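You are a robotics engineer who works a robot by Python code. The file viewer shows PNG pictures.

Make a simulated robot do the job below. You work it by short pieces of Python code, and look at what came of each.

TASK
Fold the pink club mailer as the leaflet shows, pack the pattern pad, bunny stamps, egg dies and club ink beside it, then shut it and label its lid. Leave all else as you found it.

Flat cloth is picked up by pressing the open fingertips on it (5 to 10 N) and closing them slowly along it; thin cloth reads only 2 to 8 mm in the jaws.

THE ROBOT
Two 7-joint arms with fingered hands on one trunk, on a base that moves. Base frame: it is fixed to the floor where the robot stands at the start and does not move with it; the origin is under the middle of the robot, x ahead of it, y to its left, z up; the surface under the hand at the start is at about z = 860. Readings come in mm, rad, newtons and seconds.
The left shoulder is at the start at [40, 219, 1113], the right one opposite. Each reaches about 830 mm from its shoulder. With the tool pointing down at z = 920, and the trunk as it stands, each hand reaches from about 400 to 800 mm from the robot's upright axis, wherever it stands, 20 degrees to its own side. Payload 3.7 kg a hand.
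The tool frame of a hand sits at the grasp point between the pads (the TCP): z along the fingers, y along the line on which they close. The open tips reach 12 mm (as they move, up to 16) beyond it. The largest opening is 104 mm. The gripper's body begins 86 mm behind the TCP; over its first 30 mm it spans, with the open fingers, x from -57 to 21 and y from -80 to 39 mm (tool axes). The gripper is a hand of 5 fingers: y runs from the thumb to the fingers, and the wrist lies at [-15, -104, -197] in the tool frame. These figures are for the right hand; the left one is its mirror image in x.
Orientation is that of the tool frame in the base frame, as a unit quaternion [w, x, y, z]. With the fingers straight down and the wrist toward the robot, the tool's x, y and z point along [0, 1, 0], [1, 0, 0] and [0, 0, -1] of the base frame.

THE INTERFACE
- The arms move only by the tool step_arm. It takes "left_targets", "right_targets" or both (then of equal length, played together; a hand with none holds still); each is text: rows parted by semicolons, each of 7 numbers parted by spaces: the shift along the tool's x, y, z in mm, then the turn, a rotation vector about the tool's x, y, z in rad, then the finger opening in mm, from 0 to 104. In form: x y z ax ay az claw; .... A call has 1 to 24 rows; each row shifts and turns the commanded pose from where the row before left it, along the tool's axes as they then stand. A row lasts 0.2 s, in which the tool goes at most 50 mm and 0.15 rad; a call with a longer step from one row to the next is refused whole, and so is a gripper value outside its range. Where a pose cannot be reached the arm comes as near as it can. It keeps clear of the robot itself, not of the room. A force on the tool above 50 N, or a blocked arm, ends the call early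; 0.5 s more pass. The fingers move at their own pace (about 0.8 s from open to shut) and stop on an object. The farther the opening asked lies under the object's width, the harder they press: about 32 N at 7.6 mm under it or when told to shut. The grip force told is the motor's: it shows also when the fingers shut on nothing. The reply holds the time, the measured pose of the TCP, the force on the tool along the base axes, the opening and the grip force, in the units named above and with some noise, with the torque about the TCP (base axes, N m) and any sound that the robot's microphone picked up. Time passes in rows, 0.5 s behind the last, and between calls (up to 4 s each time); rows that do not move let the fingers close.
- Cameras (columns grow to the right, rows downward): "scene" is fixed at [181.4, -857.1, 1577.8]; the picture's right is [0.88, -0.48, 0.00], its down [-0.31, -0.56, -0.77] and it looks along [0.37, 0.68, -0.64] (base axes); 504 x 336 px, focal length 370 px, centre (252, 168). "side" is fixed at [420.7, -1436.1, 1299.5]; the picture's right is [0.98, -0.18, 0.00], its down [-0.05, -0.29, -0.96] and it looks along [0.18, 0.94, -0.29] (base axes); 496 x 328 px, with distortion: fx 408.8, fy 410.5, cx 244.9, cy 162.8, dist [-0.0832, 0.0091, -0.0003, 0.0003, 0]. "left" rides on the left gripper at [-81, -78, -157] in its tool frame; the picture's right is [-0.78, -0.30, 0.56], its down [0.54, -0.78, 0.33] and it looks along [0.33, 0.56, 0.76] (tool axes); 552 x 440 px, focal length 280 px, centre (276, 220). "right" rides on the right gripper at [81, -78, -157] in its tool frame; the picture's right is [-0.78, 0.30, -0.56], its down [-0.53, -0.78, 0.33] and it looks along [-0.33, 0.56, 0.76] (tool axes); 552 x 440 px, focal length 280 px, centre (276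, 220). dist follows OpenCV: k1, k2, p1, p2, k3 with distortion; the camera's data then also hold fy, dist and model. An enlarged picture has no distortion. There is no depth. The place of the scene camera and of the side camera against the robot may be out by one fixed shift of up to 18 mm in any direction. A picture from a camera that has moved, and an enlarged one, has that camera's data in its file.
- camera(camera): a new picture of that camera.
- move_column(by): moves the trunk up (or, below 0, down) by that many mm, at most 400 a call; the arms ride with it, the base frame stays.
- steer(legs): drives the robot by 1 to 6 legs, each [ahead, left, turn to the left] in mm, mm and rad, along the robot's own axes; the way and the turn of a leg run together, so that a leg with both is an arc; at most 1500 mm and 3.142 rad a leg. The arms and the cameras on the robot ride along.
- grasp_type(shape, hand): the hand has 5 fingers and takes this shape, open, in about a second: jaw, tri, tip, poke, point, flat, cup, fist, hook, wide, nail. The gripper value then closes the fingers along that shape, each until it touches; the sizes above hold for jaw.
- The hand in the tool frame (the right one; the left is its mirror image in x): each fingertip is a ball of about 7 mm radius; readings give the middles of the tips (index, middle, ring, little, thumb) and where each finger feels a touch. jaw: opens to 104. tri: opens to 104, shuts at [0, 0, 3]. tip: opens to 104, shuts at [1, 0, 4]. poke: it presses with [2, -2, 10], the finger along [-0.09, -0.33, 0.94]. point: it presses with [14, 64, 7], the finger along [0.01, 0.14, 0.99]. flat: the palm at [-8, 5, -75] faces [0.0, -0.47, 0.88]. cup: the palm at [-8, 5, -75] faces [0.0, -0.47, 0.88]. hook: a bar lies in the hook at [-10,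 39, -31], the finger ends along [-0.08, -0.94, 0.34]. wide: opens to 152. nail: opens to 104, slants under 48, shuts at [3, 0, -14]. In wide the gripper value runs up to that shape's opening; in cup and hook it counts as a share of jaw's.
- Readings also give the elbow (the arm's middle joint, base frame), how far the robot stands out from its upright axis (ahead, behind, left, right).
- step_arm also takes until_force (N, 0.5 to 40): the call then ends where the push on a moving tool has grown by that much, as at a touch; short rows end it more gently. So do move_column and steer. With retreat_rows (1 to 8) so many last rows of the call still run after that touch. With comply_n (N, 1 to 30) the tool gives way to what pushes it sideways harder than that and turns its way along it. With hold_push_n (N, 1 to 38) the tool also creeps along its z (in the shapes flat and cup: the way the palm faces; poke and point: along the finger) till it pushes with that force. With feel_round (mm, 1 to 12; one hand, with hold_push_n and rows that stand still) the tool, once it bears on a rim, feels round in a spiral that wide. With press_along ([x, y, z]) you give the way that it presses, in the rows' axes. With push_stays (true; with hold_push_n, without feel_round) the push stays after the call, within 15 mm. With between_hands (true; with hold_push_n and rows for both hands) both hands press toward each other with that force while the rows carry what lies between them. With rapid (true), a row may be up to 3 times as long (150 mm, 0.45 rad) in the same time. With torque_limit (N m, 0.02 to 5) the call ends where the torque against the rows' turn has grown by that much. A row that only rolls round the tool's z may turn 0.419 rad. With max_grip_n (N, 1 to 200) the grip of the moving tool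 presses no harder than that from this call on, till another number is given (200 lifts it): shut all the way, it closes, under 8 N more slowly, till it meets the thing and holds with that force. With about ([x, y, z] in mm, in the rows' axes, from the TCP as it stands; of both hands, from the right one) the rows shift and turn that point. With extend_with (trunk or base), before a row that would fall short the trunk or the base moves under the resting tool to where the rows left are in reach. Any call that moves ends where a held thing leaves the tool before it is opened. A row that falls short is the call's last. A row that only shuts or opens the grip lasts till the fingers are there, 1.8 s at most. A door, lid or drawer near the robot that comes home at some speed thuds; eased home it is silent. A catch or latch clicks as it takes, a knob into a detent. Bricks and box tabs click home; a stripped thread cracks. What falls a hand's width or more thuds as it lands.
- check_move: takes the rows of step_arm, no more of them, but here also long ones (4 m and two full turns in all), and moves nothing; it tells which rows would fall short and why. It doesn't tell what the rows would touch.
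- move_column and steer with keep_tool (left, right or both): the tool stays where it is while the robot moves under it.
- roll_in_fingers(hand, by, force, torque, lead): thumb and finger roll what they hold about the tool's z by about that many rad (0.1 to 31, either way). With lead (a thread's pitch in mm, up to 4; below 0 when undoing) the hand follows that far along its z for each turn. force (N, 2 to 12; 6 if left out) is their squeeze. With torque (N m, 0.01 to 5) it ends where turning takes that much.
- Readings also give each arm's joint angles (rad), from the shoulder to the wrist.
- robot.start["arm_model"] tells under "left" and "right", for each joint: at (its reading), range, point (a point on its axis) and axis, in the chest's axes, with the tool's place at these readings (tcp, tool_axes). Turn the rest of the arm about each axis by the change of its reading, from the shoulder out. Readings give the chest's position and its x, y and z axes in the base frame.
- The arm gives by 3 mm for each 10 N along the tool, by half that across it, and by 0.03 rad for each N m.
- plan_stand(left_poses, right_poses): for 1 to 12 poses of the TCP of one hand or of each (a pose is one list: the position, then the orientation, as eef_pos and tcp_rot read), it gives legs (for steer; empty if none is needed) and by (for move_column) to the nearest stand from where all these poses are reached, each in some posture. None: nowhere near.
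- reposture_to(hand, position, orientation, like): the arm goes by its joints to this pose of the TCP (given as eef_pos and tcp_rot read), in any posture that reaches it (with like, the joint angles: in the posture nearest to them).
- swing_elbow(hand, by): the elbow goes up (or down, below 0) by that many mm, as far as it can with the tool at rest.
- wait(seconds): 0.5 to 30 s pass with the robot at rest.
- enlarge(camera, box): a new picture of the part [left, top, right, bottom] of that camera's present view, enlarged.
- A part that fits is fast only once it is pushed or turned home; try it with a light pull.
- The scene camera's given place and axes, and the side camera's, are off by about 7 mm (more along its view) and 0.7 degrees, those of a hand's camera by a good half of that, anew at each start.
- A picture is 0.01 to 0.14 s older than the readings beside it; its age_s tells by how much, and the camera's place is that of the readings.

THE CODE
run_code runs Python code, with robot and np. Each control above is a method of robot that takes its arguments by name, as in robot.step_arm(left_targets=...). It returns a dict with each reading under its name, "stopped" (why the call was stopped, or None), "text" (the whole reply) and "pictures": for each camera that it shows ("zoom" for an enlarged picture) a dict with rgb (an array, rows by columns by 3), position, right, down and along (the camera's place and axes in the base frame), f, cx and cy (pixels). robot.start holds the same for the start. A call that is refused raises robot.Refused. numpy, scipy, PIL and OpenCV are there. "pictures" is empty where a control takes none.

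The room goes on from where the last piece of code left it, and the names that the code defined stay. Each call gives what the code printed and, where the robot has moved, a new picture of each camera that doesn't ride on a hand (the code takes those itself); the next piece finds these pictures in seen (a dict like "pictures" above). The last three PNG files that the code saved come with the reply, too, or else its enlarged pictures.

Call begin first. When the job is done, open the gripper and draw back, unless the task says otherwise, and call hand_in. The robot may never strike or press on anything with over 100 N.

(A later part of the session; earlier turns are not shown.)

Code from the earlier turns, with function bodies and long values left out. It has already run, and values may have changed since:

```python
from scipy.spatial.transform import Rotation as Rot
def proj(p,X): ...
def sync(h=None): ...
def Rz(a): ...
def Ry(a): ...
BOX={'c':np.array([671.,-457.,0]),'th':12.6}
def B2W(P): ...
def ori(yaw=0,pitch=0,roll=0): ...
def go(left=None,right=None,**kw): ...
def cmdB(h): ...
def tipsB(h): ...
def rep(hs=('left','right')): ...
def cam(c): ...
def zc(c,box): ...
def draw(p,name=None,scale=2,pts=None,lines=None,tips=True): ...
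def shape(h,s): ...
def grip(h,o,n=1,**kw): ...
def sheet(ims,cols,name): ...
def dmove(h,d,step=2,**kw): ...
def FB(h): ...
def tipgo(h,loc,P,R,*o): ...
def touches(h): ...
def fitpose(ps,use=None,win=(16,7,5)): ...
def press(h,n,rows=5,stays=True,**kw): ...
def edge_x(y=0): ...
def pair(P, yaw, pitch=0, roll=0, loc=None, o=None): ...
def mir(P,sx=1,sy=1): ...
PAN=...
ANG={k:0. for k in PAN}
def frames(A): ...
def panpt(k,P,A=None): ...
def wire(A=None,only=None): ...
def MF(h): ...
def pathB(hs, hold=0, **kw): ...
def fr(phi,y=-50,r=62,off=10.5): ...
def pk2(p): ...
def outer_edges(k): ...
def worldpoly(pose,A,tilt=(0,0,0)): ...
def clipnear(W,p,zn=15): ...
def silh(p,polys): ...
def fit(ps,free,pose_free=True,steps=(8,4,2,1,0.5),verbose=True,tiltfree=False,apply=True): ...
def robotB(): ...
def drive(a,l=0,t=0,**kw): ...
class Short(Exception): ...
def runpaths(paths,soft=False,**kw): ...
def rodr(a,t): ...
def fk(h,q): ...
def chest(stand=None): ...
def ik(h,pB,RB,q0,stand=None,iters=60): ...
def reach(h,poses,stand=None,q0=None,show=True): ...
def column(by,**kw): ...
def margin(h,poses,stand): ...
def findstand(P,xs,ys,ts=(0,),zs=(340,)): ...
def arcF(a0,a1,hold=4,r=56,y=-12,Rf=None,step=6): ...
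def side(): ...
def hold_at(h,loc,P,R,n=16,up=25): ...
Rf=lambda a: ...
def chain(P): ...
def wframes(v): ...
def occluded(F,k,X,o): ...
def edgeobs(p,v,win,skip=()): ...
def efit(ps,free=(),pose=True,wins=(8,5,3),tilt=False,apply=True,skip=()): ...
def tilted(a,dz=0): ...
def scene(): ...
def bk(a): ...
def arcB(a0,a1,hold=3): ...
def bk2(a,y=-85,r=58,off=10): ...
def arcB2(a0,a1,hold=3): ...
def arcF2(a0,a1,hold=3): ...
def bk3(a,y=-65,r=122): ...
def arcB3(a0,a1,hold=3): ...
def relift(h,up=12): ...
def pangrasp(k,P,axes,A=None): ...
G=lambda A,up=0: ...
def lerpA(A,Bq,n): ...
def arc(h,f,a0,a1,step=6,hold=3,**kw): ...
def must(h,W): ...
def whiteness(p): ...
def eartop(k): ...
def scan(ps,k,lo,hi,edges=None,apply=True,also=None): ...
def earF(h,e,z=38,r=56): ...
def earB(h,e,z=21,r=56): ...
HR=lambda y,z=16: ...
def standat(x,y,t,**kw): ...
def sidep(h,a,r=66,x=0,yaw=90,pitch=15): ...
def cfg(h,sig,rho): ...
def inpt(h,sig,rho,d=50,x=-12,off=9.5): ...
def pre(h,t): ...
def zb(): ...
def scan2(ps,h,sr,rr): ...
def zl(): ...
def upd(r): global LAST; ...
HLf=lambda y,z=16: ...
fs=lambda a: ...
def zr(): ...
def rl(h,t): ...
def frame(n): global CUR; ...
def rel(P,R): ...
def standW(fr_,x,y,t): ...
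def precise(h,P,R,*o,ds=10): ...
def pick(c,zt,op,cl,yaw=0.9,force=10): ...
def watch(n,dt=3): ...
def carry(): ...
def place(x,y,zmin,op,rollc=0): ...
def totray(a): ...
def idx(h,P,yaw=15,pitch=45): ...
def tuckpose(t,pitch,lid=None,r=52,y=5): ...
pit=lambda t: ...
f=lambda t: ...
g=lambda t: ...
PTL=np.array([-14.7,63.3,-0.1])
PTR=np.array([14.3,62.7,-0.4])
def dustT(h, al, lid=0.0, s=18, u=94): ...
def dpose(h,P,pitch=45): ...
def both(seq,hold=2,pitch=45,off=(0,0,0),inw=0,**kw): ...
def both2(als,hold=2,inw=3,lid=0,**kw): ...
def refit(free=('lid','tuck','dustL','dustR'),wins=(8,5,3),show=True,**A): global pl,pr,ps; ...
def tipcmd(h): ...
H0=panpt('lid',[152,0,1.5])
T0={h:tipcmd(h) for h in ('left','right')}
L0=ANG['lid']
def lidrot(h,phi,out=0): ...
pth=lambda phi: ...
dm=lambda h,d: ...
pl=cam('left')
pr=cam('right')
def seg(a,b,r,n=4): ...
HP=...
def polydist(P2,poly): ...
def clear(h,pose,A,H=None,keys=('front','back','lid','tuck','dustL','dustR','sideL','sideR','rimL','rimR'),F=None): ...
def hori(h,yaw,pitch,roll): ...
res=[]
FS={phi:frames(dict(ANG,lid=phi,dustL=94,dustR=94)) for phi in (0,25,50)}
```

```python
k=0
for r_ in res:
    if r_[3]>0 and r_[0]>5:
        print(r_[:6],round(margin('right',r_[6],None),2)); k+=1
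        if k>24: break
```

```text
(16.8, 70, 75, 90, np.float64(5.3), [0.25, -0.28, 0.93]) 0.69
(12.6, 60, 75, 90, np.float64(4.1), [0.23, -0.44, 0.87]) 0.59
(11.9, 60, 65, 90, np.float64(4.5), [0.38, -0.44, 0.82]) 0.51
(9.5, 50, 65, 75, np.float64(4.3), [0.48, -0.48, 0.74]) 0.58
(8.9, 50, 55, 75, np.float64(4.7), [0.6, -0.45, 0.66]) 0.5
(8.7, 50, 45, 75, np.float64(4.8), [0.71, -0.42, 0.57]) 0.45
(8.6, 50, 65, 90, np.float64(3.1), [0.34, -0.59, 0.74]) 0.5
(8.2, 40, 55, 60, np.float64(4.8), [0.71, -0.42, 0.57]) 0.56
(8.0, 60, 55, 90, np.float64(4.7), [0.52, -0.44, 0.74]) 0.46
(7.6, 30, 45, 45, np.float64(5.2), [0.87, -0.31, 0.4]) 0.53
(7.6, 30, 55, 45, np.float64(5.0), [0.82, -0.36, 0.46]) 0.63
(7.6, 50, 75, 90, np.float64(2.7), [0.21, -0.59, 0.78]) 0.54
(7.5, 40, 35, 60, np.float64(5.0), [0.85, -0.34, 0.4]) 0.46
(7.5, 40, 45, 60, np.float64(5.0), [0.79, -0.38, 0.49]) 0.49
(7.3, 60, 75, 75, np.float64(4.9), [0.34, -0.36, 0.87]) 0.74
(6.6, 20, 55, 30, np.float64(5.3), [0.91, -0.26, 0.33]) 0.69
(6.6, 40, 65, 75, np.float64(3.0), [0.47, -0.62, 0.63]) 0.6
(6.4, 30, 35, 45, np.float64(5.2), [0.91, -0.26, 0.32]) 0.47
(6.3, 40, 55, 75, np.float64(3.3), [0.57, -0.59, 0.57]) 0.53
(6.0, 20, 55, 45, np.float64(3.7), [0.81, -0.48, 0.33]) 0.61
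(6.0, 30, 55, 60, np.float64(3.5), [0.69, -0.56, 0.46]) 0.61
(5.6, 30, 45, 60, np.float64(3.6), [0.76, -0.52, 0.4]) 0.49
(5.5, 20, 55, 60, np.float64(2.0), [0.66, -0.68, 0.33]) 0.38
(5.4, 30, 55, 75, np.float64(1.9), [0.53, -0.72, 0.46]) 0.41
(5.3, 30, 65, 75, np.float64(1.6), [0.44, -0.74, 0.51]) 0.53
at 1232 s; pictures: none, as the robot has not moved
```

```python
DU,DD=108,43
def padT(h,al,lid=None,off=8.25):
    sg=1 if h=='left' else -1; k='dustL' if h=='left' else 'dustR'
    return panpt(k,[152+DU,sg*(110+DD),1.5-off],dict(ANG,**{k:al,'lid':ANG['lid'] if lid is None else lid}))
def ppose(h,P,o=(55,65,90)): return tipgo(h,PTL if h=='left' else PTR,P,hori(h,*o))
for al,l in ((68,0),(80,0),(95,0),(95,25),(95,52)):
    print(al,l,padT('right',al,l).round(),clear('right',ppose('right',padT('right',al,l)),dict(ANG,dustR=al,lid=l),H=HP[1:]))
for h in ('left','right'): must(h,[ppose(h,padT(h,68,0,50)),ppose(h,padT(h,95,0)),ppose(h,padT(h,95,52))])
print(tipsB('left')[0])
go(left=ppose('left',[10,215,185]),right=ppose('right',[10,-215,185]),ds=20)
go(left=ppose('left',padT('left',68,None,40)),right=ppose('right',padT('right',68,None,40)),ds=15,hold=2); rep(); sync()
go(left=ppose('left',padT('left',68,None,14)),right=ppose('right',padT('right',68,None,14)),ds=6,hold=2); rep()
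print(tipsB('left')[0],tipsB('right')[0],padT('left',68,None,14))
refit(wins=(5,4,3))
```

```text
68 0 [  43. -134.  183.] {'front': (87.8, 24), 'back': (125.8, 19), 'lid': (61.6, 0), 'tuck': (60.2, 6), 'dustL': (240.3, 9), 'dustR': (6.4, 6), 'sideL': (261.4, 12), 'sideR': (74.9, 24), 'rimL': (256.1, 12), 'rimR': (74.9, 24), 'table': (140.7, 0)}
80 0 [  39. -126.  183.] {'front': (83.3, 24), 'back': (126.2, 19), 'lid': (60.7, 0), 'tuck': (59.4, 6), 'dustL': (234.3, 9), 'dustR': (7.5, 6), 'sideL': (254.2, 12), 'sideR': (72.0, 24), 'rimL': (248.9, 12), 'rimR': (72.0, 24), 'table': (140.7, 0)}
95 0 [  36. -114.  183.] {'front': (79.5, 24), 'back': (125.6, 19), 'lid': (58.6, 0), 'tuck': (56.5, 0), 'dustL': (224.9, 9), 'dustR': (11.4, 6), 'sideL': (244.5, 12), 'sideR': (69.2, 28), 'rimL': (239.3, 12), 'rimR': (69.2, 28), 'table': (140.7, 0)}
95 25 [  -6. -114.  154.] {'front': (45.3, 24), 'back': (130.8, 0), 'lid': (52.1, 0), 'tuck': (39.6, 9), 'dustL': (220.2, 9), 'dustR': (10.0, 6), 'sideL': (231.9, 12), 'sideR': (42.8, 24), 'rimL': (226.7, 12), 'rimR': (43.8, 24), 'table': (112.3, 0)}
95 52 [ -33. -114.  107.] {'front': (16.5, 20), 'back': (130.9, 0), 'lid': (42.5, 0), 'tuck': (8.7, 12), 'dustL': (213.1, 9), 'dustR': (12.8, 6), 'sideL': (218.1, 9), 'sideR': (16.4, 20), 'rimL': (212.5, 9), 'rimR': (18.6, 19), 'table': (65.1, 0)}
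[-32.1 180.5 164.4]
left tcp [  0.5 129.  168. ] err [ 0.3 -2.9 -1.4] ang 0.3 F [0.8 0.1 0.5] w 0.0 g 0.1
right tcp [   1.7 -129.9  171. ] err [0.8 2.  1.4] ang 0.6 F [-0.  -0.4  0.2] w 0.3 g 0.1
  >> left_mean force: [-0.64, -0.04, -0.23] | right_mean force: [0.49, -0.02, 0.05]
left tcp [ -9.3 109.3 170.3] err [0.2 1.5 0.8] ang 0.1 F [0.1 0.5 0.6] w 0.0 g 0.1
right tcp [ -10.  -108.6  169. ] err [-1.2 -0.9 -0.8] ang 0.5 F [-0.7  0.5  0.6] w 0.3 g 0.1
  >> left_mean force: [-0.38, 0.39, 0.31] | right_mean force: [-0.27, 0.13, -0.45]
[ 46.2 139.7 183.1] [  44.9 -139.9  182.1] [ 45.8 139.1 182.9]
efit {'x': 562.4, 'y': -472.0, 'th': 6.5, 'lid': 0.3, 'tuck': 58.0, 'dustL': 65.8, 'dustR': 67.7} n 187 {'lid': 0, 'tuck': 48, 'dustL': 45, 'dustR': 25} med 0.58
at 1238 s; pictures: scene, side, v.png
```

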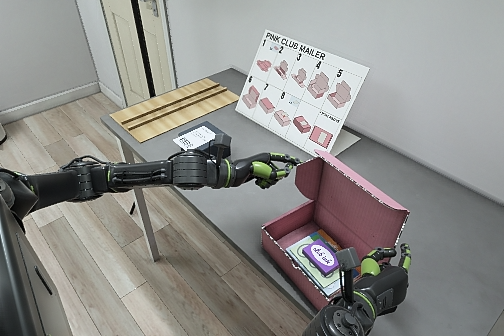

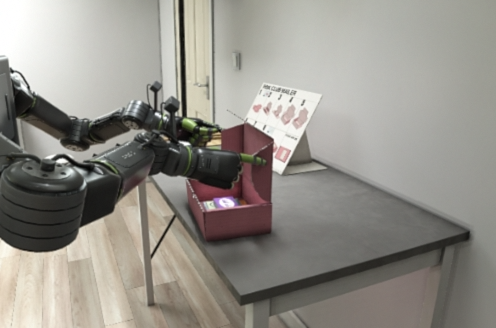

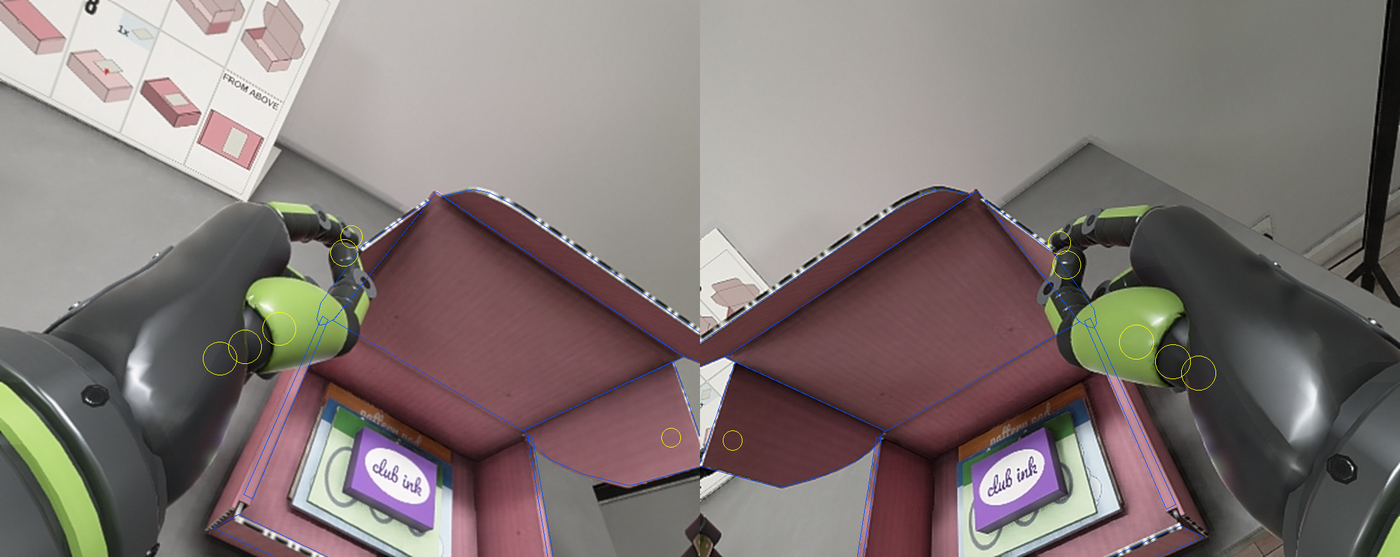

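```python
BOX['c']=np.array([562.3,-471.0,0]); BOX['th']=6.6; ANG['lid']=0.0
HH=('left','right')
pathB({h:[ppose(h,padT(h,a,None,o)) for a,o in ((67,11),(68,8),(72,7.5),(76,7),(80,7),(84,7),(88,7),(91,6.5),(93,6.5))] for h in HH},hold=2); rep()
refit(dustL=94,dustR=94,wins=(5,4,3),show=False); print(tipsB('left')[0],tipsB('right')[0])
H0=panpt('lid',[152,0,1.5]); T0={h:tipcmd(h) for h in HH}; L0=ANG['lid']; print(H0,T0)
pathB({h:[ppose(h,lidrot(h,a)) for a in np.arange(1.5,8,1.5)] for h in HH},hold=3); rep()
refit(lid=7,wins=(6,4,3))
```

```text
left tcp [-19.2  85.1 170.9] err [-0.1  2.1  1.7] ang 0.1 F [-0.1  0.8 -0.3] w 0.0 g 0.0
right tcp [-19.9 -86.  170.1] err [-1.5 -3.   0.6] ang 0.4 F [ 1.3 -0.1  0.3] w 96.0 g 0.1
  >> left_mean force: [-0.15, 1.37, -0.08] | left_touch: [[-14.9, 59.1, 4.0], -, -, -, -] | right_mean force: [0.49, -1.37, 0.19] | right_touch: [[16.4, 58.7, 4.6], -, -, -, -]
efit {'x': 562.2, 'y': -470.3, 'th': 6.8, 'lid': -0.3, 'tuck': 59.3, 'dustL': 90.1, 'dustR': 90.8} n 184 {'lid': 0, 'tuck': 65, 'dustL': 35, 'dustR': 12} med 0.41
[ 36.4 115.9 182.5] [  33.8 -117.7  182.7]
[79.2  0.  74.5] {'left': array([ 36.6, 113.4, 182.6]), 'right': array([  35.8, -115.1,  182.6])}
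left tcp [-32.3  85.  163.7] err [0.7 2.9 1.2] ang 0.2 F [0.6 1.3 1. ] w 0.0 g 0.1
right tcp [-34.4 -87.1 162. ] err [-1.4 -3.3 -0.6] ang 0.4 F [ 1.6 -1.2  0.5] w 0.0 g 0.1
  >> left_mean force: [0.01, 1.28, 0.48] | left_touch: [[-16.1, 59.7, 5.3], -, -, -, -] | right_mean force: [0.72, -1.21, 0.45] | right_touch: [[15.6, 58.8, 2.8], -, -, -, -]
efit {'x': 559.5, 'y': -470.9, 'th': 7.0, 'lid': 5.1, 'tuck': 59.9, 'dustL': 90.9, 'dustR': 89.3} n 226 {'lid': 0, 'tuck': 76, 'dustL': 38, 'dustR': 28} med 0.57
at 1243 s; pictures: scene, side, v.png
```

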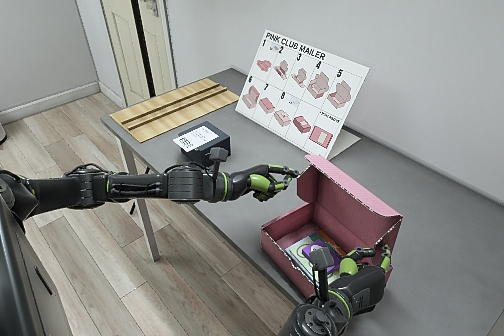

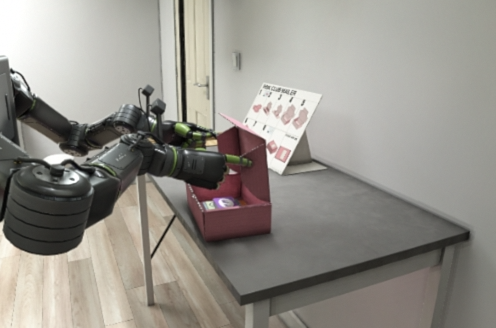

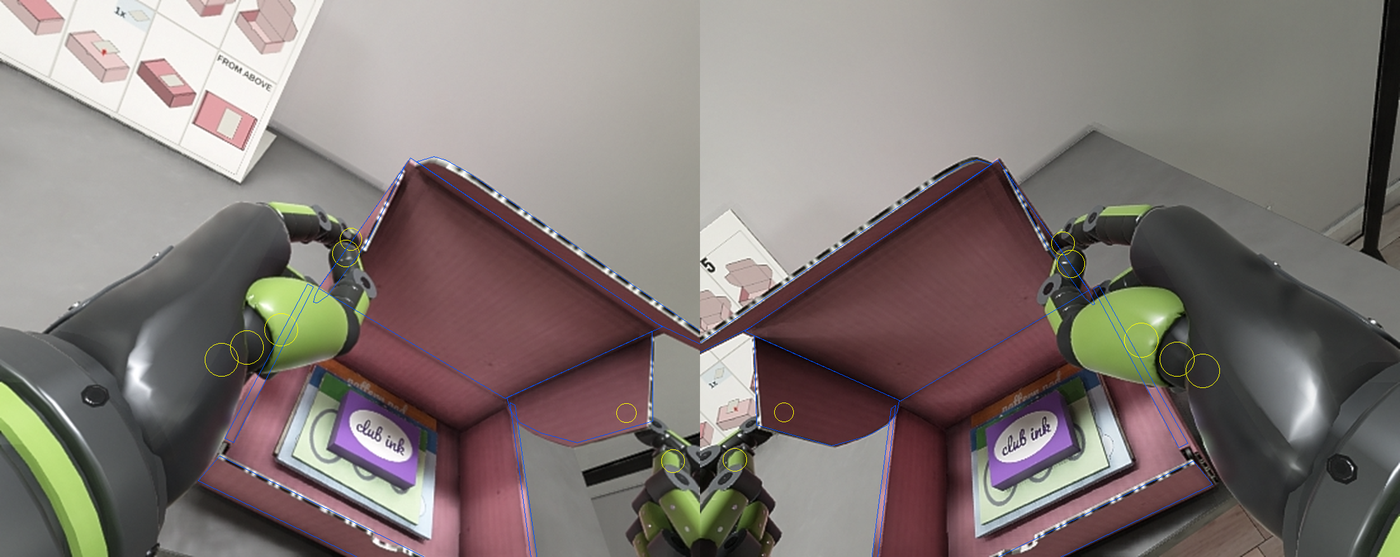

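```python
def lidpath(a0,a1,al=98,dz=-2.5,step=2,off=6.5):
    n=int(np.ceil((a1-a0)/step))
    return pathB({h:[ppose(h,padT(h,al,a,off)+[0,0,dz]) for a in np.linspace(a0,a1,n+1)[1:]] for h in HH},hold=3)
for h in HH: print(tipcmd(h),padT(h,93,5.5,6.5),padT(h,98,6,6.5))
pathB({h:[ppose(h,padT(h,al,6,6.5)+[0,0,dz]) for al,dz in ((95,-1),(97,-2),(98,-2.5))] for h in HH},hold=2); rep()
lidpath(6,14); rep()
refit(lid=13,dustL=95,dustR=95,wins=(6,4,3),show=False)
lidpath(14,22); rep()
refit(lid=21,wins=(6,4,3))
```

```text
[ 25.5 113.6 175.9] [ 26.  114.2 178. ] [ 24.9 110.5 177.5]
[  24.  -114.9  175.8] [  26.  -114.2  178. ] [  24.9 -110.5  177.5]
left tcp [-30.9  81.9 163.5] err [-0.5  2.8  1.9] ang 0.1 F [ 0.9  1.7 -1.4] w 95.9 g 0.1
right tcp [-30.4 -81.4 162.3] err [-0.7 -2.2  0.4] ang 0.5 F [-0.6 -0.7  0.2] w 96.2 g 0.1
  >> left_mean force: [0.36, 1.3, 0.44] | left_touch: [[-15.5, 58.7, 4.3], -, -, -, -] | right_mean force: [0.13, -1.57, 0.55] | right_touch: [[15.9, 59.6, 3.8], -, -, -, -]
left tcp [-45.3  81.  154.6] err [-1.1  1.8  1.5] ang 0.1 F [0.4 1.8 0.6] w 0.0 g 0.0
right tcp [-44.  -81.9 153.5] err [-0.5 -2.8  0.2] ang 0.5 F [ 0.1 -0.9  0.2] w 96.2 g 0.0
  >> left_mean force: [0.08, 1.04, 0.16] | left_touch: [[-16.8, 60.3, 5.2], -, -, -, -] | right_mean force: [0.5, -1.32, 0.23] | right_touch: [[16.1, 58.8, 5.6], -, -, -, -]
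efit {'x': 559.0, 'y': -470.1, 'th': 7.0, 'lid': 5.7, 'tuck': 18.3, 'dustL': 96.8, 'dustR': 93.5} n 180 {'lid': 0, 'tuck': 10, 'dustL': 44, 'dustR': 36} med 0.81
left tcp [-56.7  81.3 143.6] err [0.  2.2 0.9] ang 0.2 F [-0.3  0.   0.5] w 0.0 g 0.0
right tcp [-57.8 -81.1 141.3] err [-1.8 -2.  -1.6] ang 0.4 F [ 1.  -0.6 -1.4] w 0.1 g 0.1
  >> left_mean force: [0.18, 0.07, -0.22] | right_mean force: [-0.22, 0.16, -0.18]
efit {'x': 558.5, 'y': -471.0, 'th': 6.7, 'lid': 22.3, 'tuck': 19.1, 'dustL': 94.1, 'dustR': 91.0} n 154 {'lid': 0, 'tuck': 24, 'dustL': 7, 'dustR': 6} med 0.50
at 1248 s; pictures: scene, side, v.png
```

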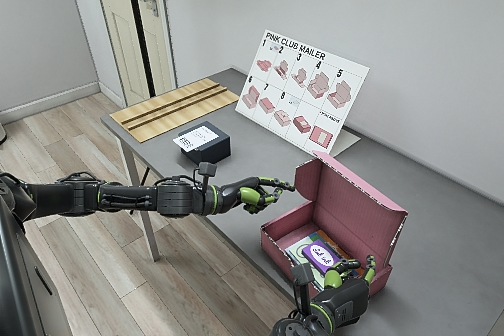

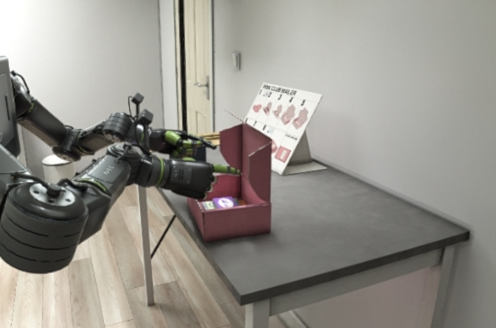

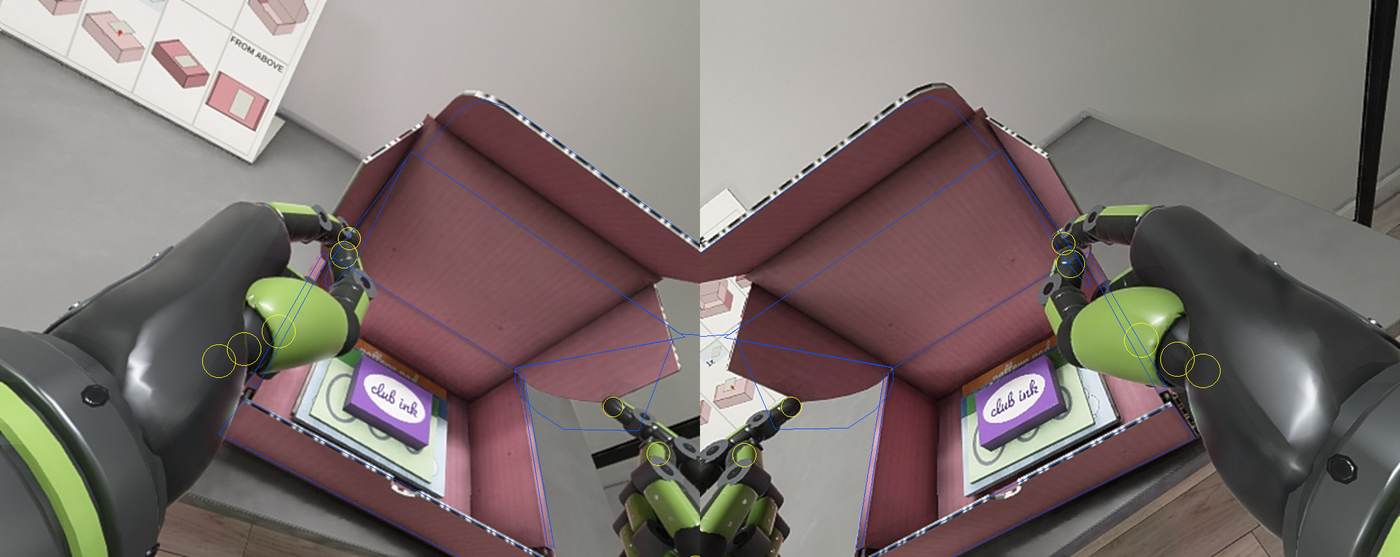

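```python
go(left=dm('left',[-40,10,10]),right=dm('right',[-40,-10,10]),ds=8); go(left=dm('left',[-10,90,20]),right=dm('right',[-10,-90,20]),ds=15)
CAMT={'left':np.array([-81,-78,-157.]),'right':np.array([81,-78,-157.])}
def campose(h,C,R): return (np.array(C,float)-R@CAMT[h],R)
RL=hori('left',-5,50,0); RR=hori('right',-5,50,0)
pL=campose('left',[-130,112,150],RL); pR=campose('right',[-130,-112,150],RR); print(pL[0],pR[0])
ANG.update(lid=0,tuck=58,dustL=68,dustR=68)
print(clear('left',pL,ANG),clear('right',pR,ANG))
go(left=([-60,230,170],RL),right=([-60,-230,170],RR),ds=20); go(left=pL,right=pR,ds=15,hold=2)
refit(wins=(8,5,3),show=False)
def zat(c,P,w=46):
    p=cam(c); u,v=proj(p,B2W(np.array(P,float))); W_,H_=p['rgb'].shape[1],p['rgb'].shape[0]; hh=w*H_/W_
    u=np.clip(u,w,W_-w); v=np.clip(v,hh,H_-hh); return zc(c,[u-w,v-hh,u+w,v+hh])
a=zat('left',[75,113,80]); b=zat('right',[75,-113,80])
sheet([draw(p,lines=l,tips=False) for l in (None,wire(only=['lid','dustL','dustR','rimL','rimR','inL','inR'])) for p in (a,b)],2,'v.png')
```

```text
[ 32.7 207.5 108.8] [  32.7 -207.5  108.8]
{'front': (63.9, 40), 'back': (99.1, 10), 'lid': (78.1, 0), 'tuck': (99.8, 3), 'dustL': (41.9, 10), 'dustR': (262.6, 40), 'sideL': (64.5, 40), 'sideR': (223.7, 40), 'rimL': (66.4, 40), 'rimR': (218.9, 40), 'table': (114.3, 0)} {'front': (63.9, 40), 'back': (99.1, 10), 'lid': (78.1, 0), 'tuck': (99.8, 3), 'dustL': (262.6, 40), 'dustR': (41.9, 10), 'sideL': (223.7, 40), 'sideR': (64.5, 40), 'rimL': (218.9, 40), 'rimR': (66.4, 40), 'table': (114.3, 0)}
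efit {'x': 560.3, 'y': -470.0, 'th': 6.9, 'lid': 0.3, 'tuck': 57.5, 'dustL': 72.0, 'dustR': 70.8} n 142 {'lid': 0, 'tuck': 15, 'dustL': 39, 'dustR': 24} med 0.40
at 1257 s; pictures: scene, side, v.png
```

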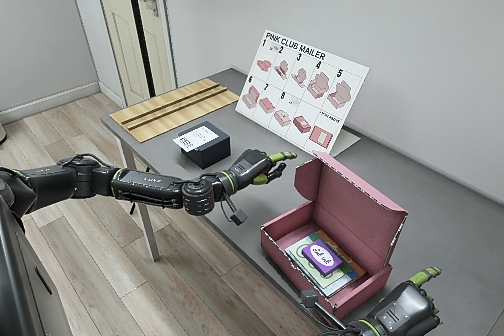

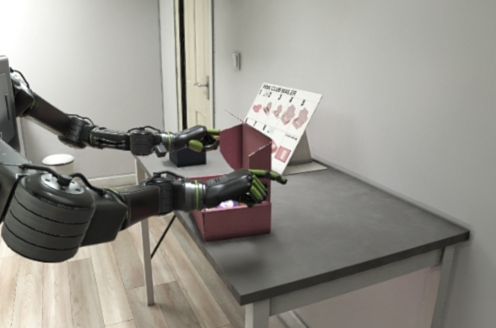

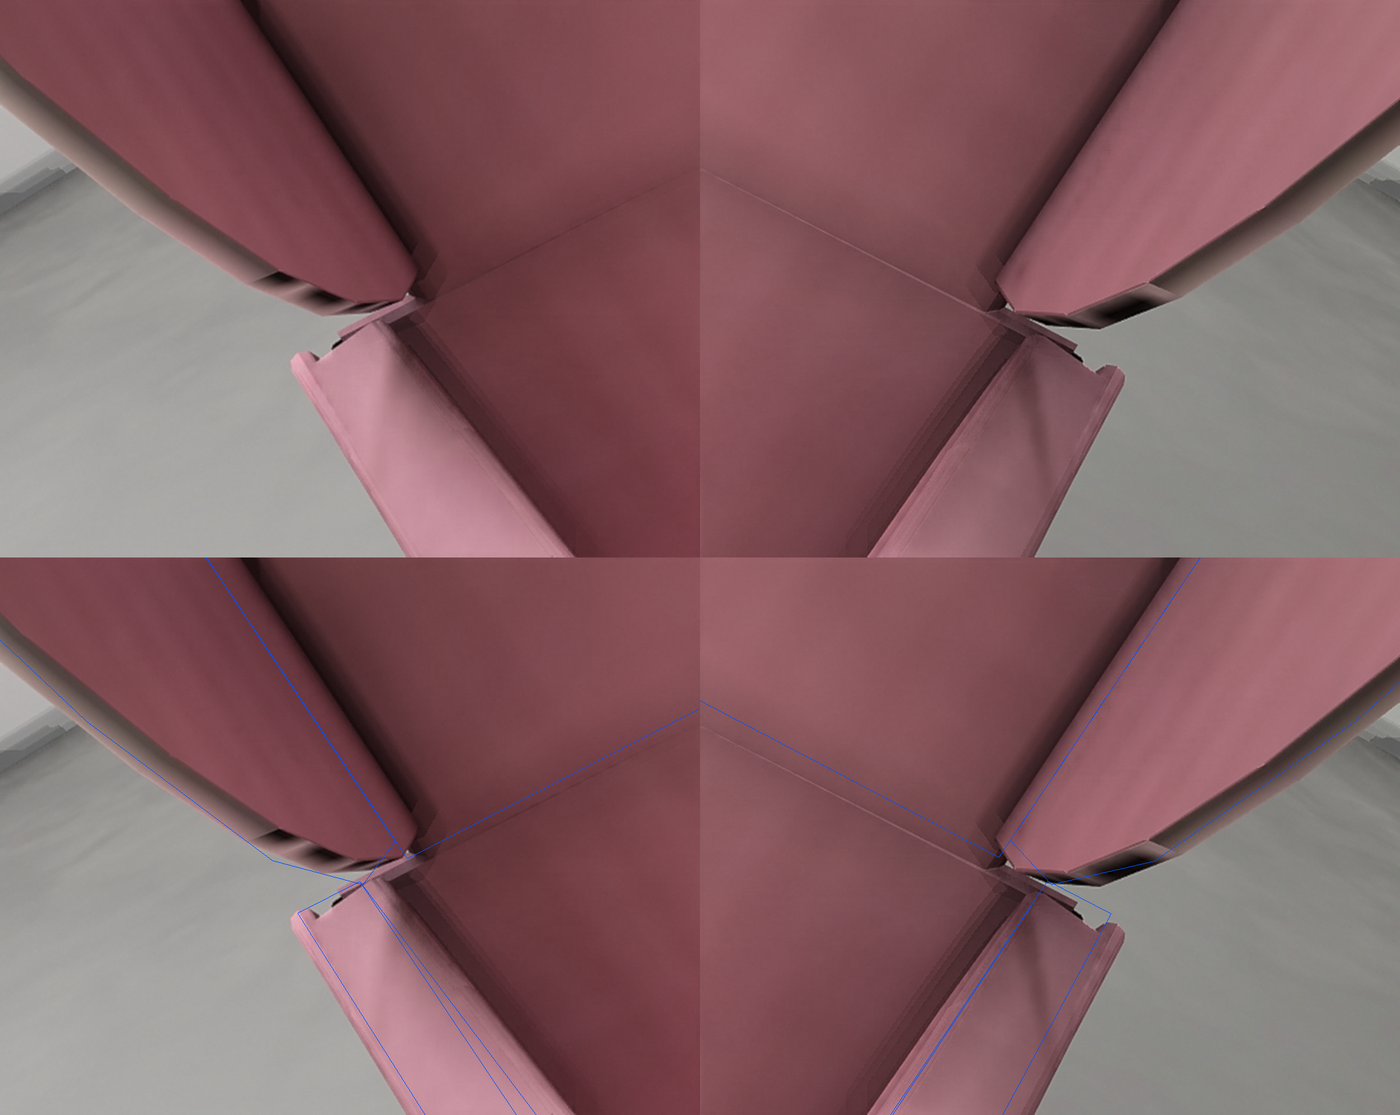

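```python
def jawH(o):
    y=o/2+7.3; tips=[(6,y,3.5),(-11,y,4),(-27.5,y+.7,0),(-43,y+1,-16)]; mcp=[(12,34,-80),(-8,34,-82),(-27,31,-84),(-46,26,-88)]
    H=[(*t,7) for t in tips]+[(0,-y-.7,2.3,7)]
    for t,m in zip(tips,mcp):
        t=np.array(t,float); m=np.array(m,float); H+=seg(t+(m-t)*.2,m,9,5)
    ip=np.array([0,-(0.75*y+15),-21]); mc=np.array([3,-(0.35*y+35),-52])
    H+=seg(ip,mc,9.5,3)+seg(mc+[1,2,-14],(8,-45,-88),17,3)
    for x in (8,-15,-40): H+=seg((x,20,-90),(x,-25,-100),16,3)
    H+=seg((-15,-50,-130),(-15,-104,-197),38)+[(81,-78,-157,24)]
    return np.array(H,float)
def corner(o,u,d,r,roll,phi=0,al=93,h='right',tk=60):
    sg=1 if h=='left' else -1; k='dustL' if h=='left' else 'dustR'; A=dict(ANG,lid=0,tuck=tk,**{k:al}); H=jawH(o)[:,:3]*[-sg,1,1]
    T=panpt(k,[152+u,sg*(110+d),1.5-8.25],A); I=panpt('tuck',[303+r,0,1.5-8.25],A); vt=H[0]-H[4]; L=np.linalg.norm(vt)
    dy2=L*L-(I[0]-T[0])**2-(I[2]-T[2])**2
    if dy2<100: return None
    I[1]=T[1]-sg*np.sqrt(dy2); e=(I-T)/L; et=vt/L
    def basis(e,z): z=z-e*(e@z); z/=np.linalg.norm(z); return np.array([np.cross(e,z),e,z]).T
    R=Rot.from_rotvec(e*np.radians(roll)*-sg).as_matrix()@basis(e,np.array([0,0,-1.]))@basis(et,np.array([0,0,1.])).T; p=T-R@H[4]
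    Hh=panpt('lid',[152,0,1.5]); Q=Ry(-phi); return (Hh+Q@(p-Hh),Q@R),I
res=[]
for o in (70,80,90,104):
  for u in (100,112,122):
    for d in (25,35):
      for r in (10,16):
        for roll in (-30,-15,0,15,30):
            c0=corner(o,u,d,r,roll)
            if c0 is None: continue
            H=jawH(o); cs=[]
            for phi in (0,55):
                cc=clear('right',corner(o,u,d,r,roll,phi)[0],dict(ANG,lid=phi,tuck=60,dustR=93),H=H[5:]); cs.append(min(cc.items(),key=lambda t:t[1][0]))
            ft=clear('right',c0[0],dict(ANG,lid=0,tuck=60,dustR=93),H=H[1:4],keys=('lid','tuck'))
            res.append((min(c[1][0] for c in cs),o,u,d,r,roll,c0[1][1].round(),cs,ft['tuck'][0]))
res.sort(key=lambda t:-t[0])
for r_ in res[:24]: print(r_, round(margin('right',[corner(*r_[1:6],phi)[0] for phi in (0,30,55)],None),2))
```

```text
(10.7, 70, 122, 25, 10, 30, np.float64(-45.0), [('tuck', (10.7, 0)), ('tuck', (10.7, 0))], 2.4) -0.2
(10.7, 70, 122, 25, 16, 30, np.float64(-45.0), [('tuck', (10.7, 0)), ('tuck', (10.7, 0))], 0.1) -0.23
(10.5, 80, 122, 25, 10, 30, np.float64(-33.0), [('dustR', (10.5, 20)), ('dustR', (10.5, 20))], 2.3) -0.23
(10.5, 80, 122, 25, 16, 30, np.float64(-34.0), [('dustR', (10.5, 20)), ('dustR', (10.5, 20))], -0.0) -0.26
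(10.2, 80, 122, 35, 10, 30, np.float64(-36.0), [('tuck', (10.2, 0)), ('tuck', (10.2, 0))], 2.1) -0.14
(10.2, 80, 122, 35, 16, 30, np.float64(-36.0), [('tuck', (10.2, 0)), ('tuck', (10.2, 0))], -0.1) -0.16
(9.9, 70, 122, 35, 10, 30, np.float64(-48.0), [('tuck', (9.9, 0)), ('tuck', (9.9, 0))], 2.2) -0.09
(9.9, 70, 122, 35, 16, 30, np.float64(-48.0), [('tuck', (9.9, 0)), ('tuck', (9.9, 0))], 0.1) -0.12
(9.9, 90, 112, 25, 10, 30, np.float64(-27.0), [('tuck', (9.9, 0)), ('tuck', (9.9, 0))], 2.6) -0.24
(9.9, 90, 112, 25, 16, 30, np.float64(-28.0), [('tuck', (9.9, 0)), ('tuck', (9.9, 0))], 0.2) -0.26
(9.8, 80, 122, 25, 10, 15, np.float64(-33.0), [('tuck', (9.8, 0)), ('tuck', (9.8, 0))], 5.2) -0.07
(9.8, 80, 122, 25, 16, 15, np.float64(-34.0), [('tuck', (9.8, 0)), ('tuck', (9.8, 0))], 3.7) -0.09
(9.7, 90, 122, 35, 10, 30, np.float64(-24.0), [('dustR', (9.7, 20)), ('dustR', (9.7, 20))], 2.1) -0.16
(9.7, 90, 122, 35, 16, 30, np.float64(-24.0), [('dustR', (9.7, 20)), ('dustR', (9.7, 20))], -0.2) -0.19
(9.6, 70, 122, 25, 10, 15, np.float64(-45.0), [('tuck', (9.6, 0)), ('tuck', (9.6, 0))], 5.1) -0.03
(9.6, 80, 112, 25, 10, 30, np.float64(-39.0), [('tuck', (9.6, 0)), ('tuck', (9.6, 0))], 2.7) -0.21
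(9.6, 80, 112, 25, 16, 30, np.float64(-40.0), [('tuck', (9.6, 0)), ('tuck', (9.6, 0))], 0.4) -0.24
(9.5, 70, 122, 25, 16, 15, np.float64(-45.0), [('tuck', (9.5, 0)), ('tuck', (9.5, 0))], 3.7) -0.06
(9.4, 90, 122, 35, 10, 15, np.float64(-24.0), [('tuck', (9.4, 0)), ('tuck', (9.4, 0))], 4.9) 0.11
(9.3, 90, 122, 35, 16, 15, np.float64(-24.0), [('tuck', (9.3, 0)), ('tuck', (9.3, 0))], 3.6) -0.02
(9.2, 80, 122, 35, 10, 15, np.float64(-36.0), [('tuck', (9.2, 0)), ('tuck', (9.2, 0))], 4.8) 0.2
(9.2, 80, 122, 35, 16, 15, np.float64(-36.0), [('tuck', (9.2, 0)), ('tuck', (9.2, 0))], 3.6) 0.14
(9.2, 90, 112, 35, 10, 30, np.float64(-29.0), [('tuck', (9.2, 0)), ('tuck', (9.2, 0))], 2.5) -0.15
(9.2, 90, 112, 35, 16, 30, np.float64(-30.0), [('tuck', (9.2, 0)), ('tuck', (9.2, 0))], 0.2) -0.18
at 1257 s; pictures: none, as the robot has not moved
```

```python
print(robotB())
out=[]
for r_ in res:
    if r_[5]<=0 and r_[0]>3 and r_[4]==16:
        m=margin('right',[corner(*r_[1:6],phi)[0] for phi in (0,30,58)],None); out.append((round(m,2),)+r_)
out.sort(key=lambda t:-t[0])
for o_ in out[:16]: print(o_)
```

```text
[-588.3   -3.1    0.9]
(np.float64(0.54), 4.3, 70, 122, 35, 16, -15, np.float64(-48.0), [('tuck', (4.3, 0)), ('tuck', (4.3, 0))], 9.3)
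(np.float64(0.51), 4.5, 80, 122, 35, 16, -15, np.float64(-36.0), [('tuck', (4.5, 0)), ('tuck', (4.5, 0))], 9.8)
(np.float64(0.5), 3.4, 90, 112, 35, 16, -15, np.float64(-30.0), [('tuck', (3.4, 0)), ('tuck', (3.4, 0))], 9.8)
(np.float64(0.49), 4.6, 90, 122, 35, 16, -15, np.float64(-24.0), [('tuck', (4.6, 0)), ('tuck', (4.6, 0))], 10.1)
(np.float64(0.49), 3.6, 104, 112, 35, 16, -15, np.float64(-13.0), [('tuck', (3.6, 0)), ('tuck', (3.6, 0))], 10.2)
(np.float64(0.47), 4.8, 70, 122, 25, 16, -15, np.float64(-45.0), [('tuck', (4.8, 0)), ('tuck', (4.8, 0))], 9.9)
(np.float64(0.47), 4.7, 104, 122, 35, 16, -15, np.float64(-8.0), [('tuck', (4.7, 0)), ('tuck', (4.7, 0))], 10.4)
(np.float64(0.46), 3.7, 80, 112, 25, 16, -15, np.float64(-40.0), [('tuck', (3.7, 0)), ('tuck', (3.7, 0))], 9.8)
(np.float64(0.45), 5.0, 70, 112, 35, 16, 0, np.float64(-55.0), [('tuck', (5.0, 0)), ('tuck', (5.0, 0))], 6.5)
(np.float64(0.45), 5.0, 80, 122, 25, 16, -15, np.float64(-34.0), [('tuck', (5.0, 0)), ('tuck', (5.0, 0))], 10.2)
(np.float64(0.45), 4.0, 90, 112, 25, 16, -15, np.float64(-28.0), [('tuck', (4.0, 0)), ('tuck', (4.0, 0))], 10.1)
(np.float64(0.44), 5.1, 90, 122, 25, 16, -15, np.float64(-22.0), [('tuck', (5.1, 0)), ('tuck', (5.1, 0))], 10.4)
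(np.float64(0.43), 4.1, 104, 112, 25, 16, -15, np.float64(-12.0), [('tuck', (4.1, 0)), ('tuck', (4.1, 0))], 10.5)
(np.float64(0.43), 3.3, 80, 100, 35, 16, 0, np.float64(-52.0), [('tuck', (3.3, 0)), ('tuck', (3.3, 0))], 6.6)
(np.float64(0.43), 3.1, 80, 112, 35, 16, -15, np.float64(-42.0), [('tuck', (3.1, 0)), ('tuck', (3.1, 0))], 9.3)
(np.float64(0.42), 6.9, 70, 122, 35, 16, 0, np.float64(-48.0), [('tuck', (6.9, 0)), ('tuck', (6.9, 0))], 6.7)
at 1257 s; pictures: none, as the robot has not moved
```

```python
BOX['c']=np.array([559.8,-470.5,0]); BOX['th']=6.85; ANG.update(lid=0,tuck=58,dustL=72,dustR=71)
CP=(80,115,35,16,-5)
cpose=lambda phi,off=(0,0,0),al=93: (corner(*CP,phi,al=al,tk=58)[0][0]+np.array(off,float),corner(*CP,phi,al=al,tk=58)[0][1])
print(cpose(0)[0],cpose(0)[1].round(2))
H=jawH(80)
for off in ((0,-90,60),(0,-28,40),(0,-28,5)): print(off,clear('right',cpose(0,off),ANG,H=H,keys=('lid','tuck','dustR')))
go(left=([-40,240,170],RL),right=([-20,-270,230],RR),ds=20)
shape('right','jaw')
must('right',[cpose(0,(0,-120,60)),cpose(0,(0,-28,40)),cpose(0),cpose(30),cpose(58)])
go(left=ppose('left',[10,215,185]),right=cpose(0,(0,-120,60))+(80,),ds=20)
go(left=ppose('left',padT('left',70,None,40)),right=cpose(0,(0,-28,40))+(80,),ds=15,hold=2); rep(); sync()
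go(left=ppose('left',padT('left',70,None,14)),right=cpose(0,(0,-26,5))+(80,),ds=5,hold=2); rep()
print(tipsB('right').round(1),corner(*CP,tk=58)[1])
sheet([draw(zc('scene',[270,110,450,290]),lines=wire(only=['lid','tuck','dustR'])),draw(cam('right'),lines=wire(only=['lid','tuck','dustR'])),draw(cam('left'),lines=wire(only=['lid','tuck','dustR']))],2,'v.png')
```

```text
[ 59.4 -80.8 218. ] [[-0.9  0.3  0.3]
 [ 0.4  0.8  0.5]
 [-0.   0.6 -0.8]]
(0, -90, 60) {'lid': (70.2, 0), 'tuck': (55.6, 0), 'dustR': (77.0, 0), 'table': (242.6, 0)}
(0, -28, 40) {'lid': (41.1, 4), 'tuck': (33.4, 4), 'dustR': (23.7, 4), 'table': (222.6, 0)}
(0, -28, 5) {'lid': (13.2, 1), 'tuck': (4.0, 0), 'dustR': (12.5, 4), 'table': (187.6, 0)}
left tcp [ -2.4 134.2 170.6] err [0.2 3.2 1.4] ang 0.3 F [-0.3  0.   0.1] w 0.0 g 0.1
right tcp [  59.1 -113.1  257.8] err [-0.2 -4.3 -0.2] ang 0.3 F [ 0.7  0.6 -0.2] w 80.1 g 0.2
  >> left_mean force: [0.17, 0.06, -0.01] | right_mean force: [0.15, 0.02, -0.32]
left tcp [-10.5 106.9 170.5] err [1.  0.3 1.3] ang 0.6 F [ 0.1  0.6 -0.1] w 0.0 g 0.0
right tcp [  59.4 -104.6  223.7] err [0.1 2.1 0.7] ang 0.3 F [0.  0.1 0. ] w 80.1 g 0.0
  >> left_mean force: [0.0, -0.3, -0.24] | right_mean force: [0.57, 0.41, -0.02]
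[[  70.6  -65.   245.8]
 [  85.9  -70.9  246.4]
 [  99.8  -79.2  251.7]
 [ 109.   -94.5  261.5]
 [  45.3 -139.4  194.4]] [ 70.4 -40.4 241. ]
at 1267 s; pictures: scene, side, v.png
```

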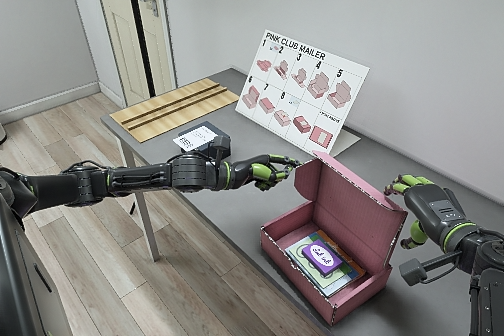

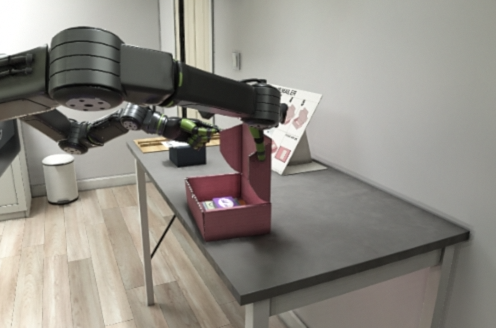

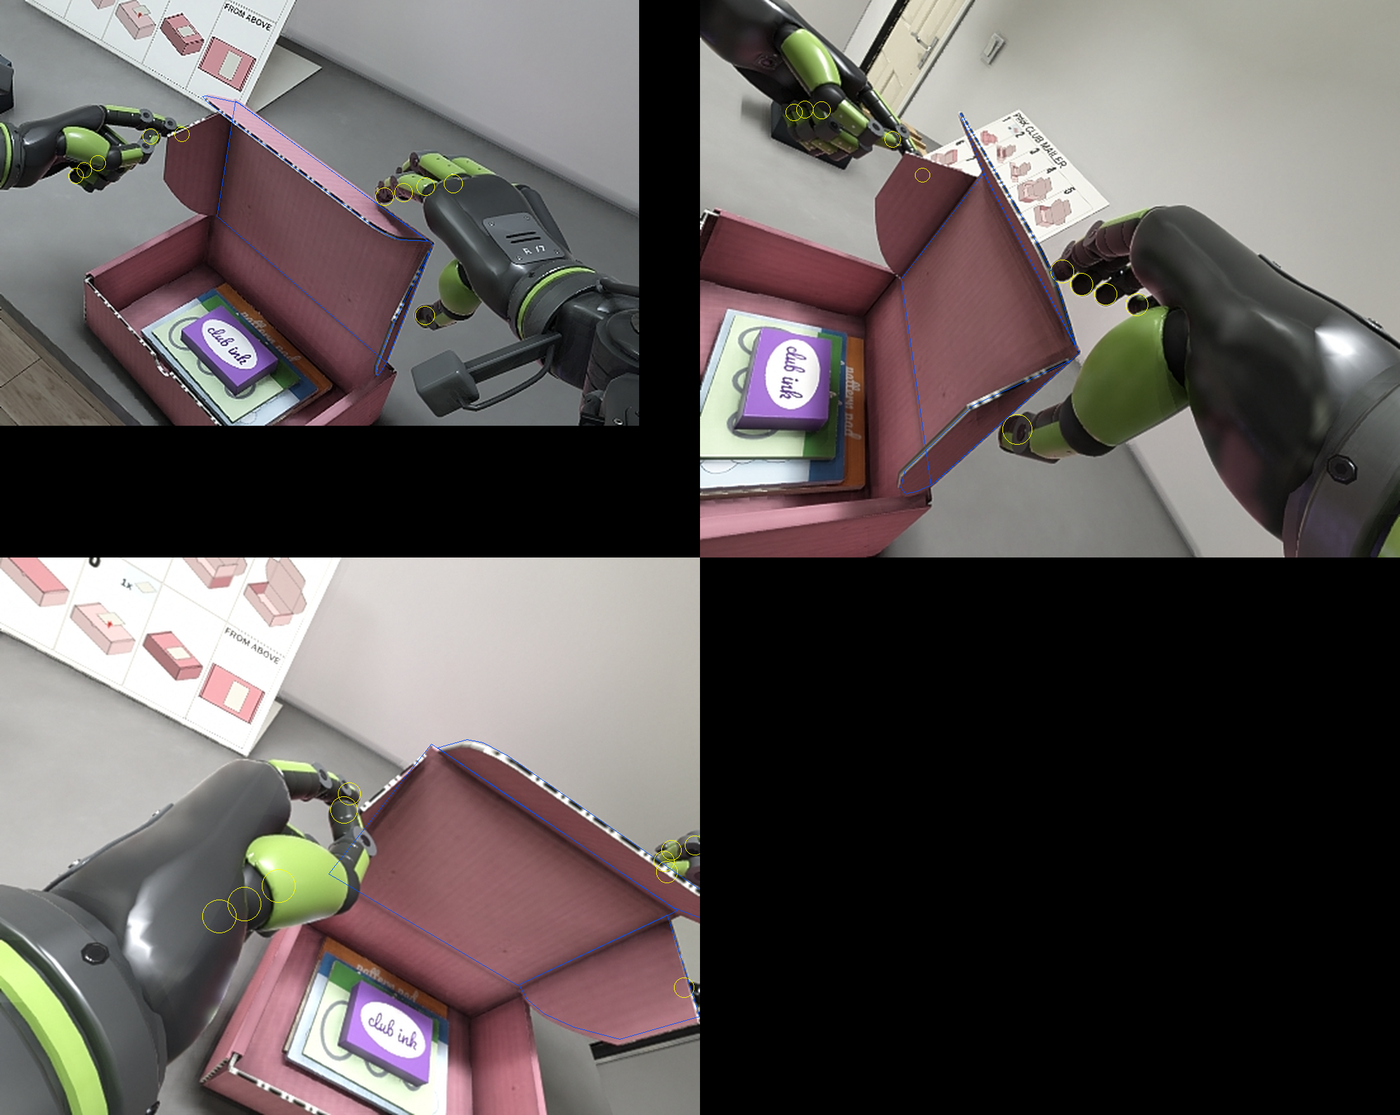

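```python
als=[71,72,75,78,81,84,87,90,93,95]; offs=[11,8,7.5,7,7,7,7,6.5,6.5,6.5]; ys=[-20,-14.5,-12.5,-10.5,-8.5,-6.5,-4.5,-2.5,-0.5,1]
pathB({'left':[ppose('left',padT('left',a,0,o)) for a,o in zip(als,offs)],'right':[cpose(0,(0,y,3)) for y in ys]},hold=2); rep()
refit(dustL=92,dustR=92,wins=(5,4,3),show=False)
def swing(a0,a1,step=2,lag=1.5,left=True):
    n=int(np.ceil((a1-a0)/step)); A=np.linspace(a0,a1,n+1)[1:]
    P={'right':[cpose(a,(0,1,0)) for a in A]}
    if left: P['left']=[ppose('left',padT('left',95,max(0,a-lag),6.5)) for a in A]
    return pathB(P,hold=3)
ANG['lid']=0
swing(0,14); rep()
refit(lid=12,wins=(6,4,3))
```

```text
left tcp [-19.7  82.9 169.9] err [-0.5  1.5  0.6] ang 0.6 F [1.  1.2 0. ] w 96.1 g 0.1
right tcp [ 59.8 -79.1 223.1] err [0.4 0.7 2.1] ang 0.3 F [ 0.2 -2.4 -0.4] w 81.7 g 0.0
  >> left_mean force: [0.14, 1.9, 0.12] | left_touch: [[-15.9, 59.8, 4.7], -, -, -, -] | right_mean force: [0.78, -1.94, -0.72] | right_touch: [-, -, -, -, [1.6, -43.2, 7.9]]
efit {'x': 559.3, 'y': -469.7, 'th': 7.8, 'lid': 1.8, 'tuck': 56.9, 'dustL': 98.5, 'dustR': 93.3} n 209 {'lid': 0, 'tuck': 45, 'dustL': 41, 'dustR': 31} med 0.54
left tcp [-42.1  79.3 158.3] err [-0.4 -2.1  0.9] ang 0.6 F [-0.1  1.   0.6] w 0.0 g 0.0
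right tcp [ 24.4 -78.8 209.6] err [-0.8  0.9  0.6] ang 0.2 F [-0.9 -2.3  2.3] w 81.0 g 5.2
  >> left_mean force: [-0.5, 1.09, 0.14] | left_touch: [[-16.2, 59.7, 4.1], -, -, -, -] | right_mean force: [0.58, -1.35, 2.39] | right_touch: [[7.4, 43.8, 7.2], -, -, -, [2.4, -40.3, 7.7]]
efit {'x': 557.6, 'y': -470.4, 'th': 8.0, 'lid': 11.6, 'tuck': 60.7, 'dustL': 95.3, 'dustR': 98.0} n 211 {'lid': 0, 'tuck': 46, 'dustL': 41, 'dustR': 29} med 0.76
at 1273 s; pictures: scene, side, v.png
```

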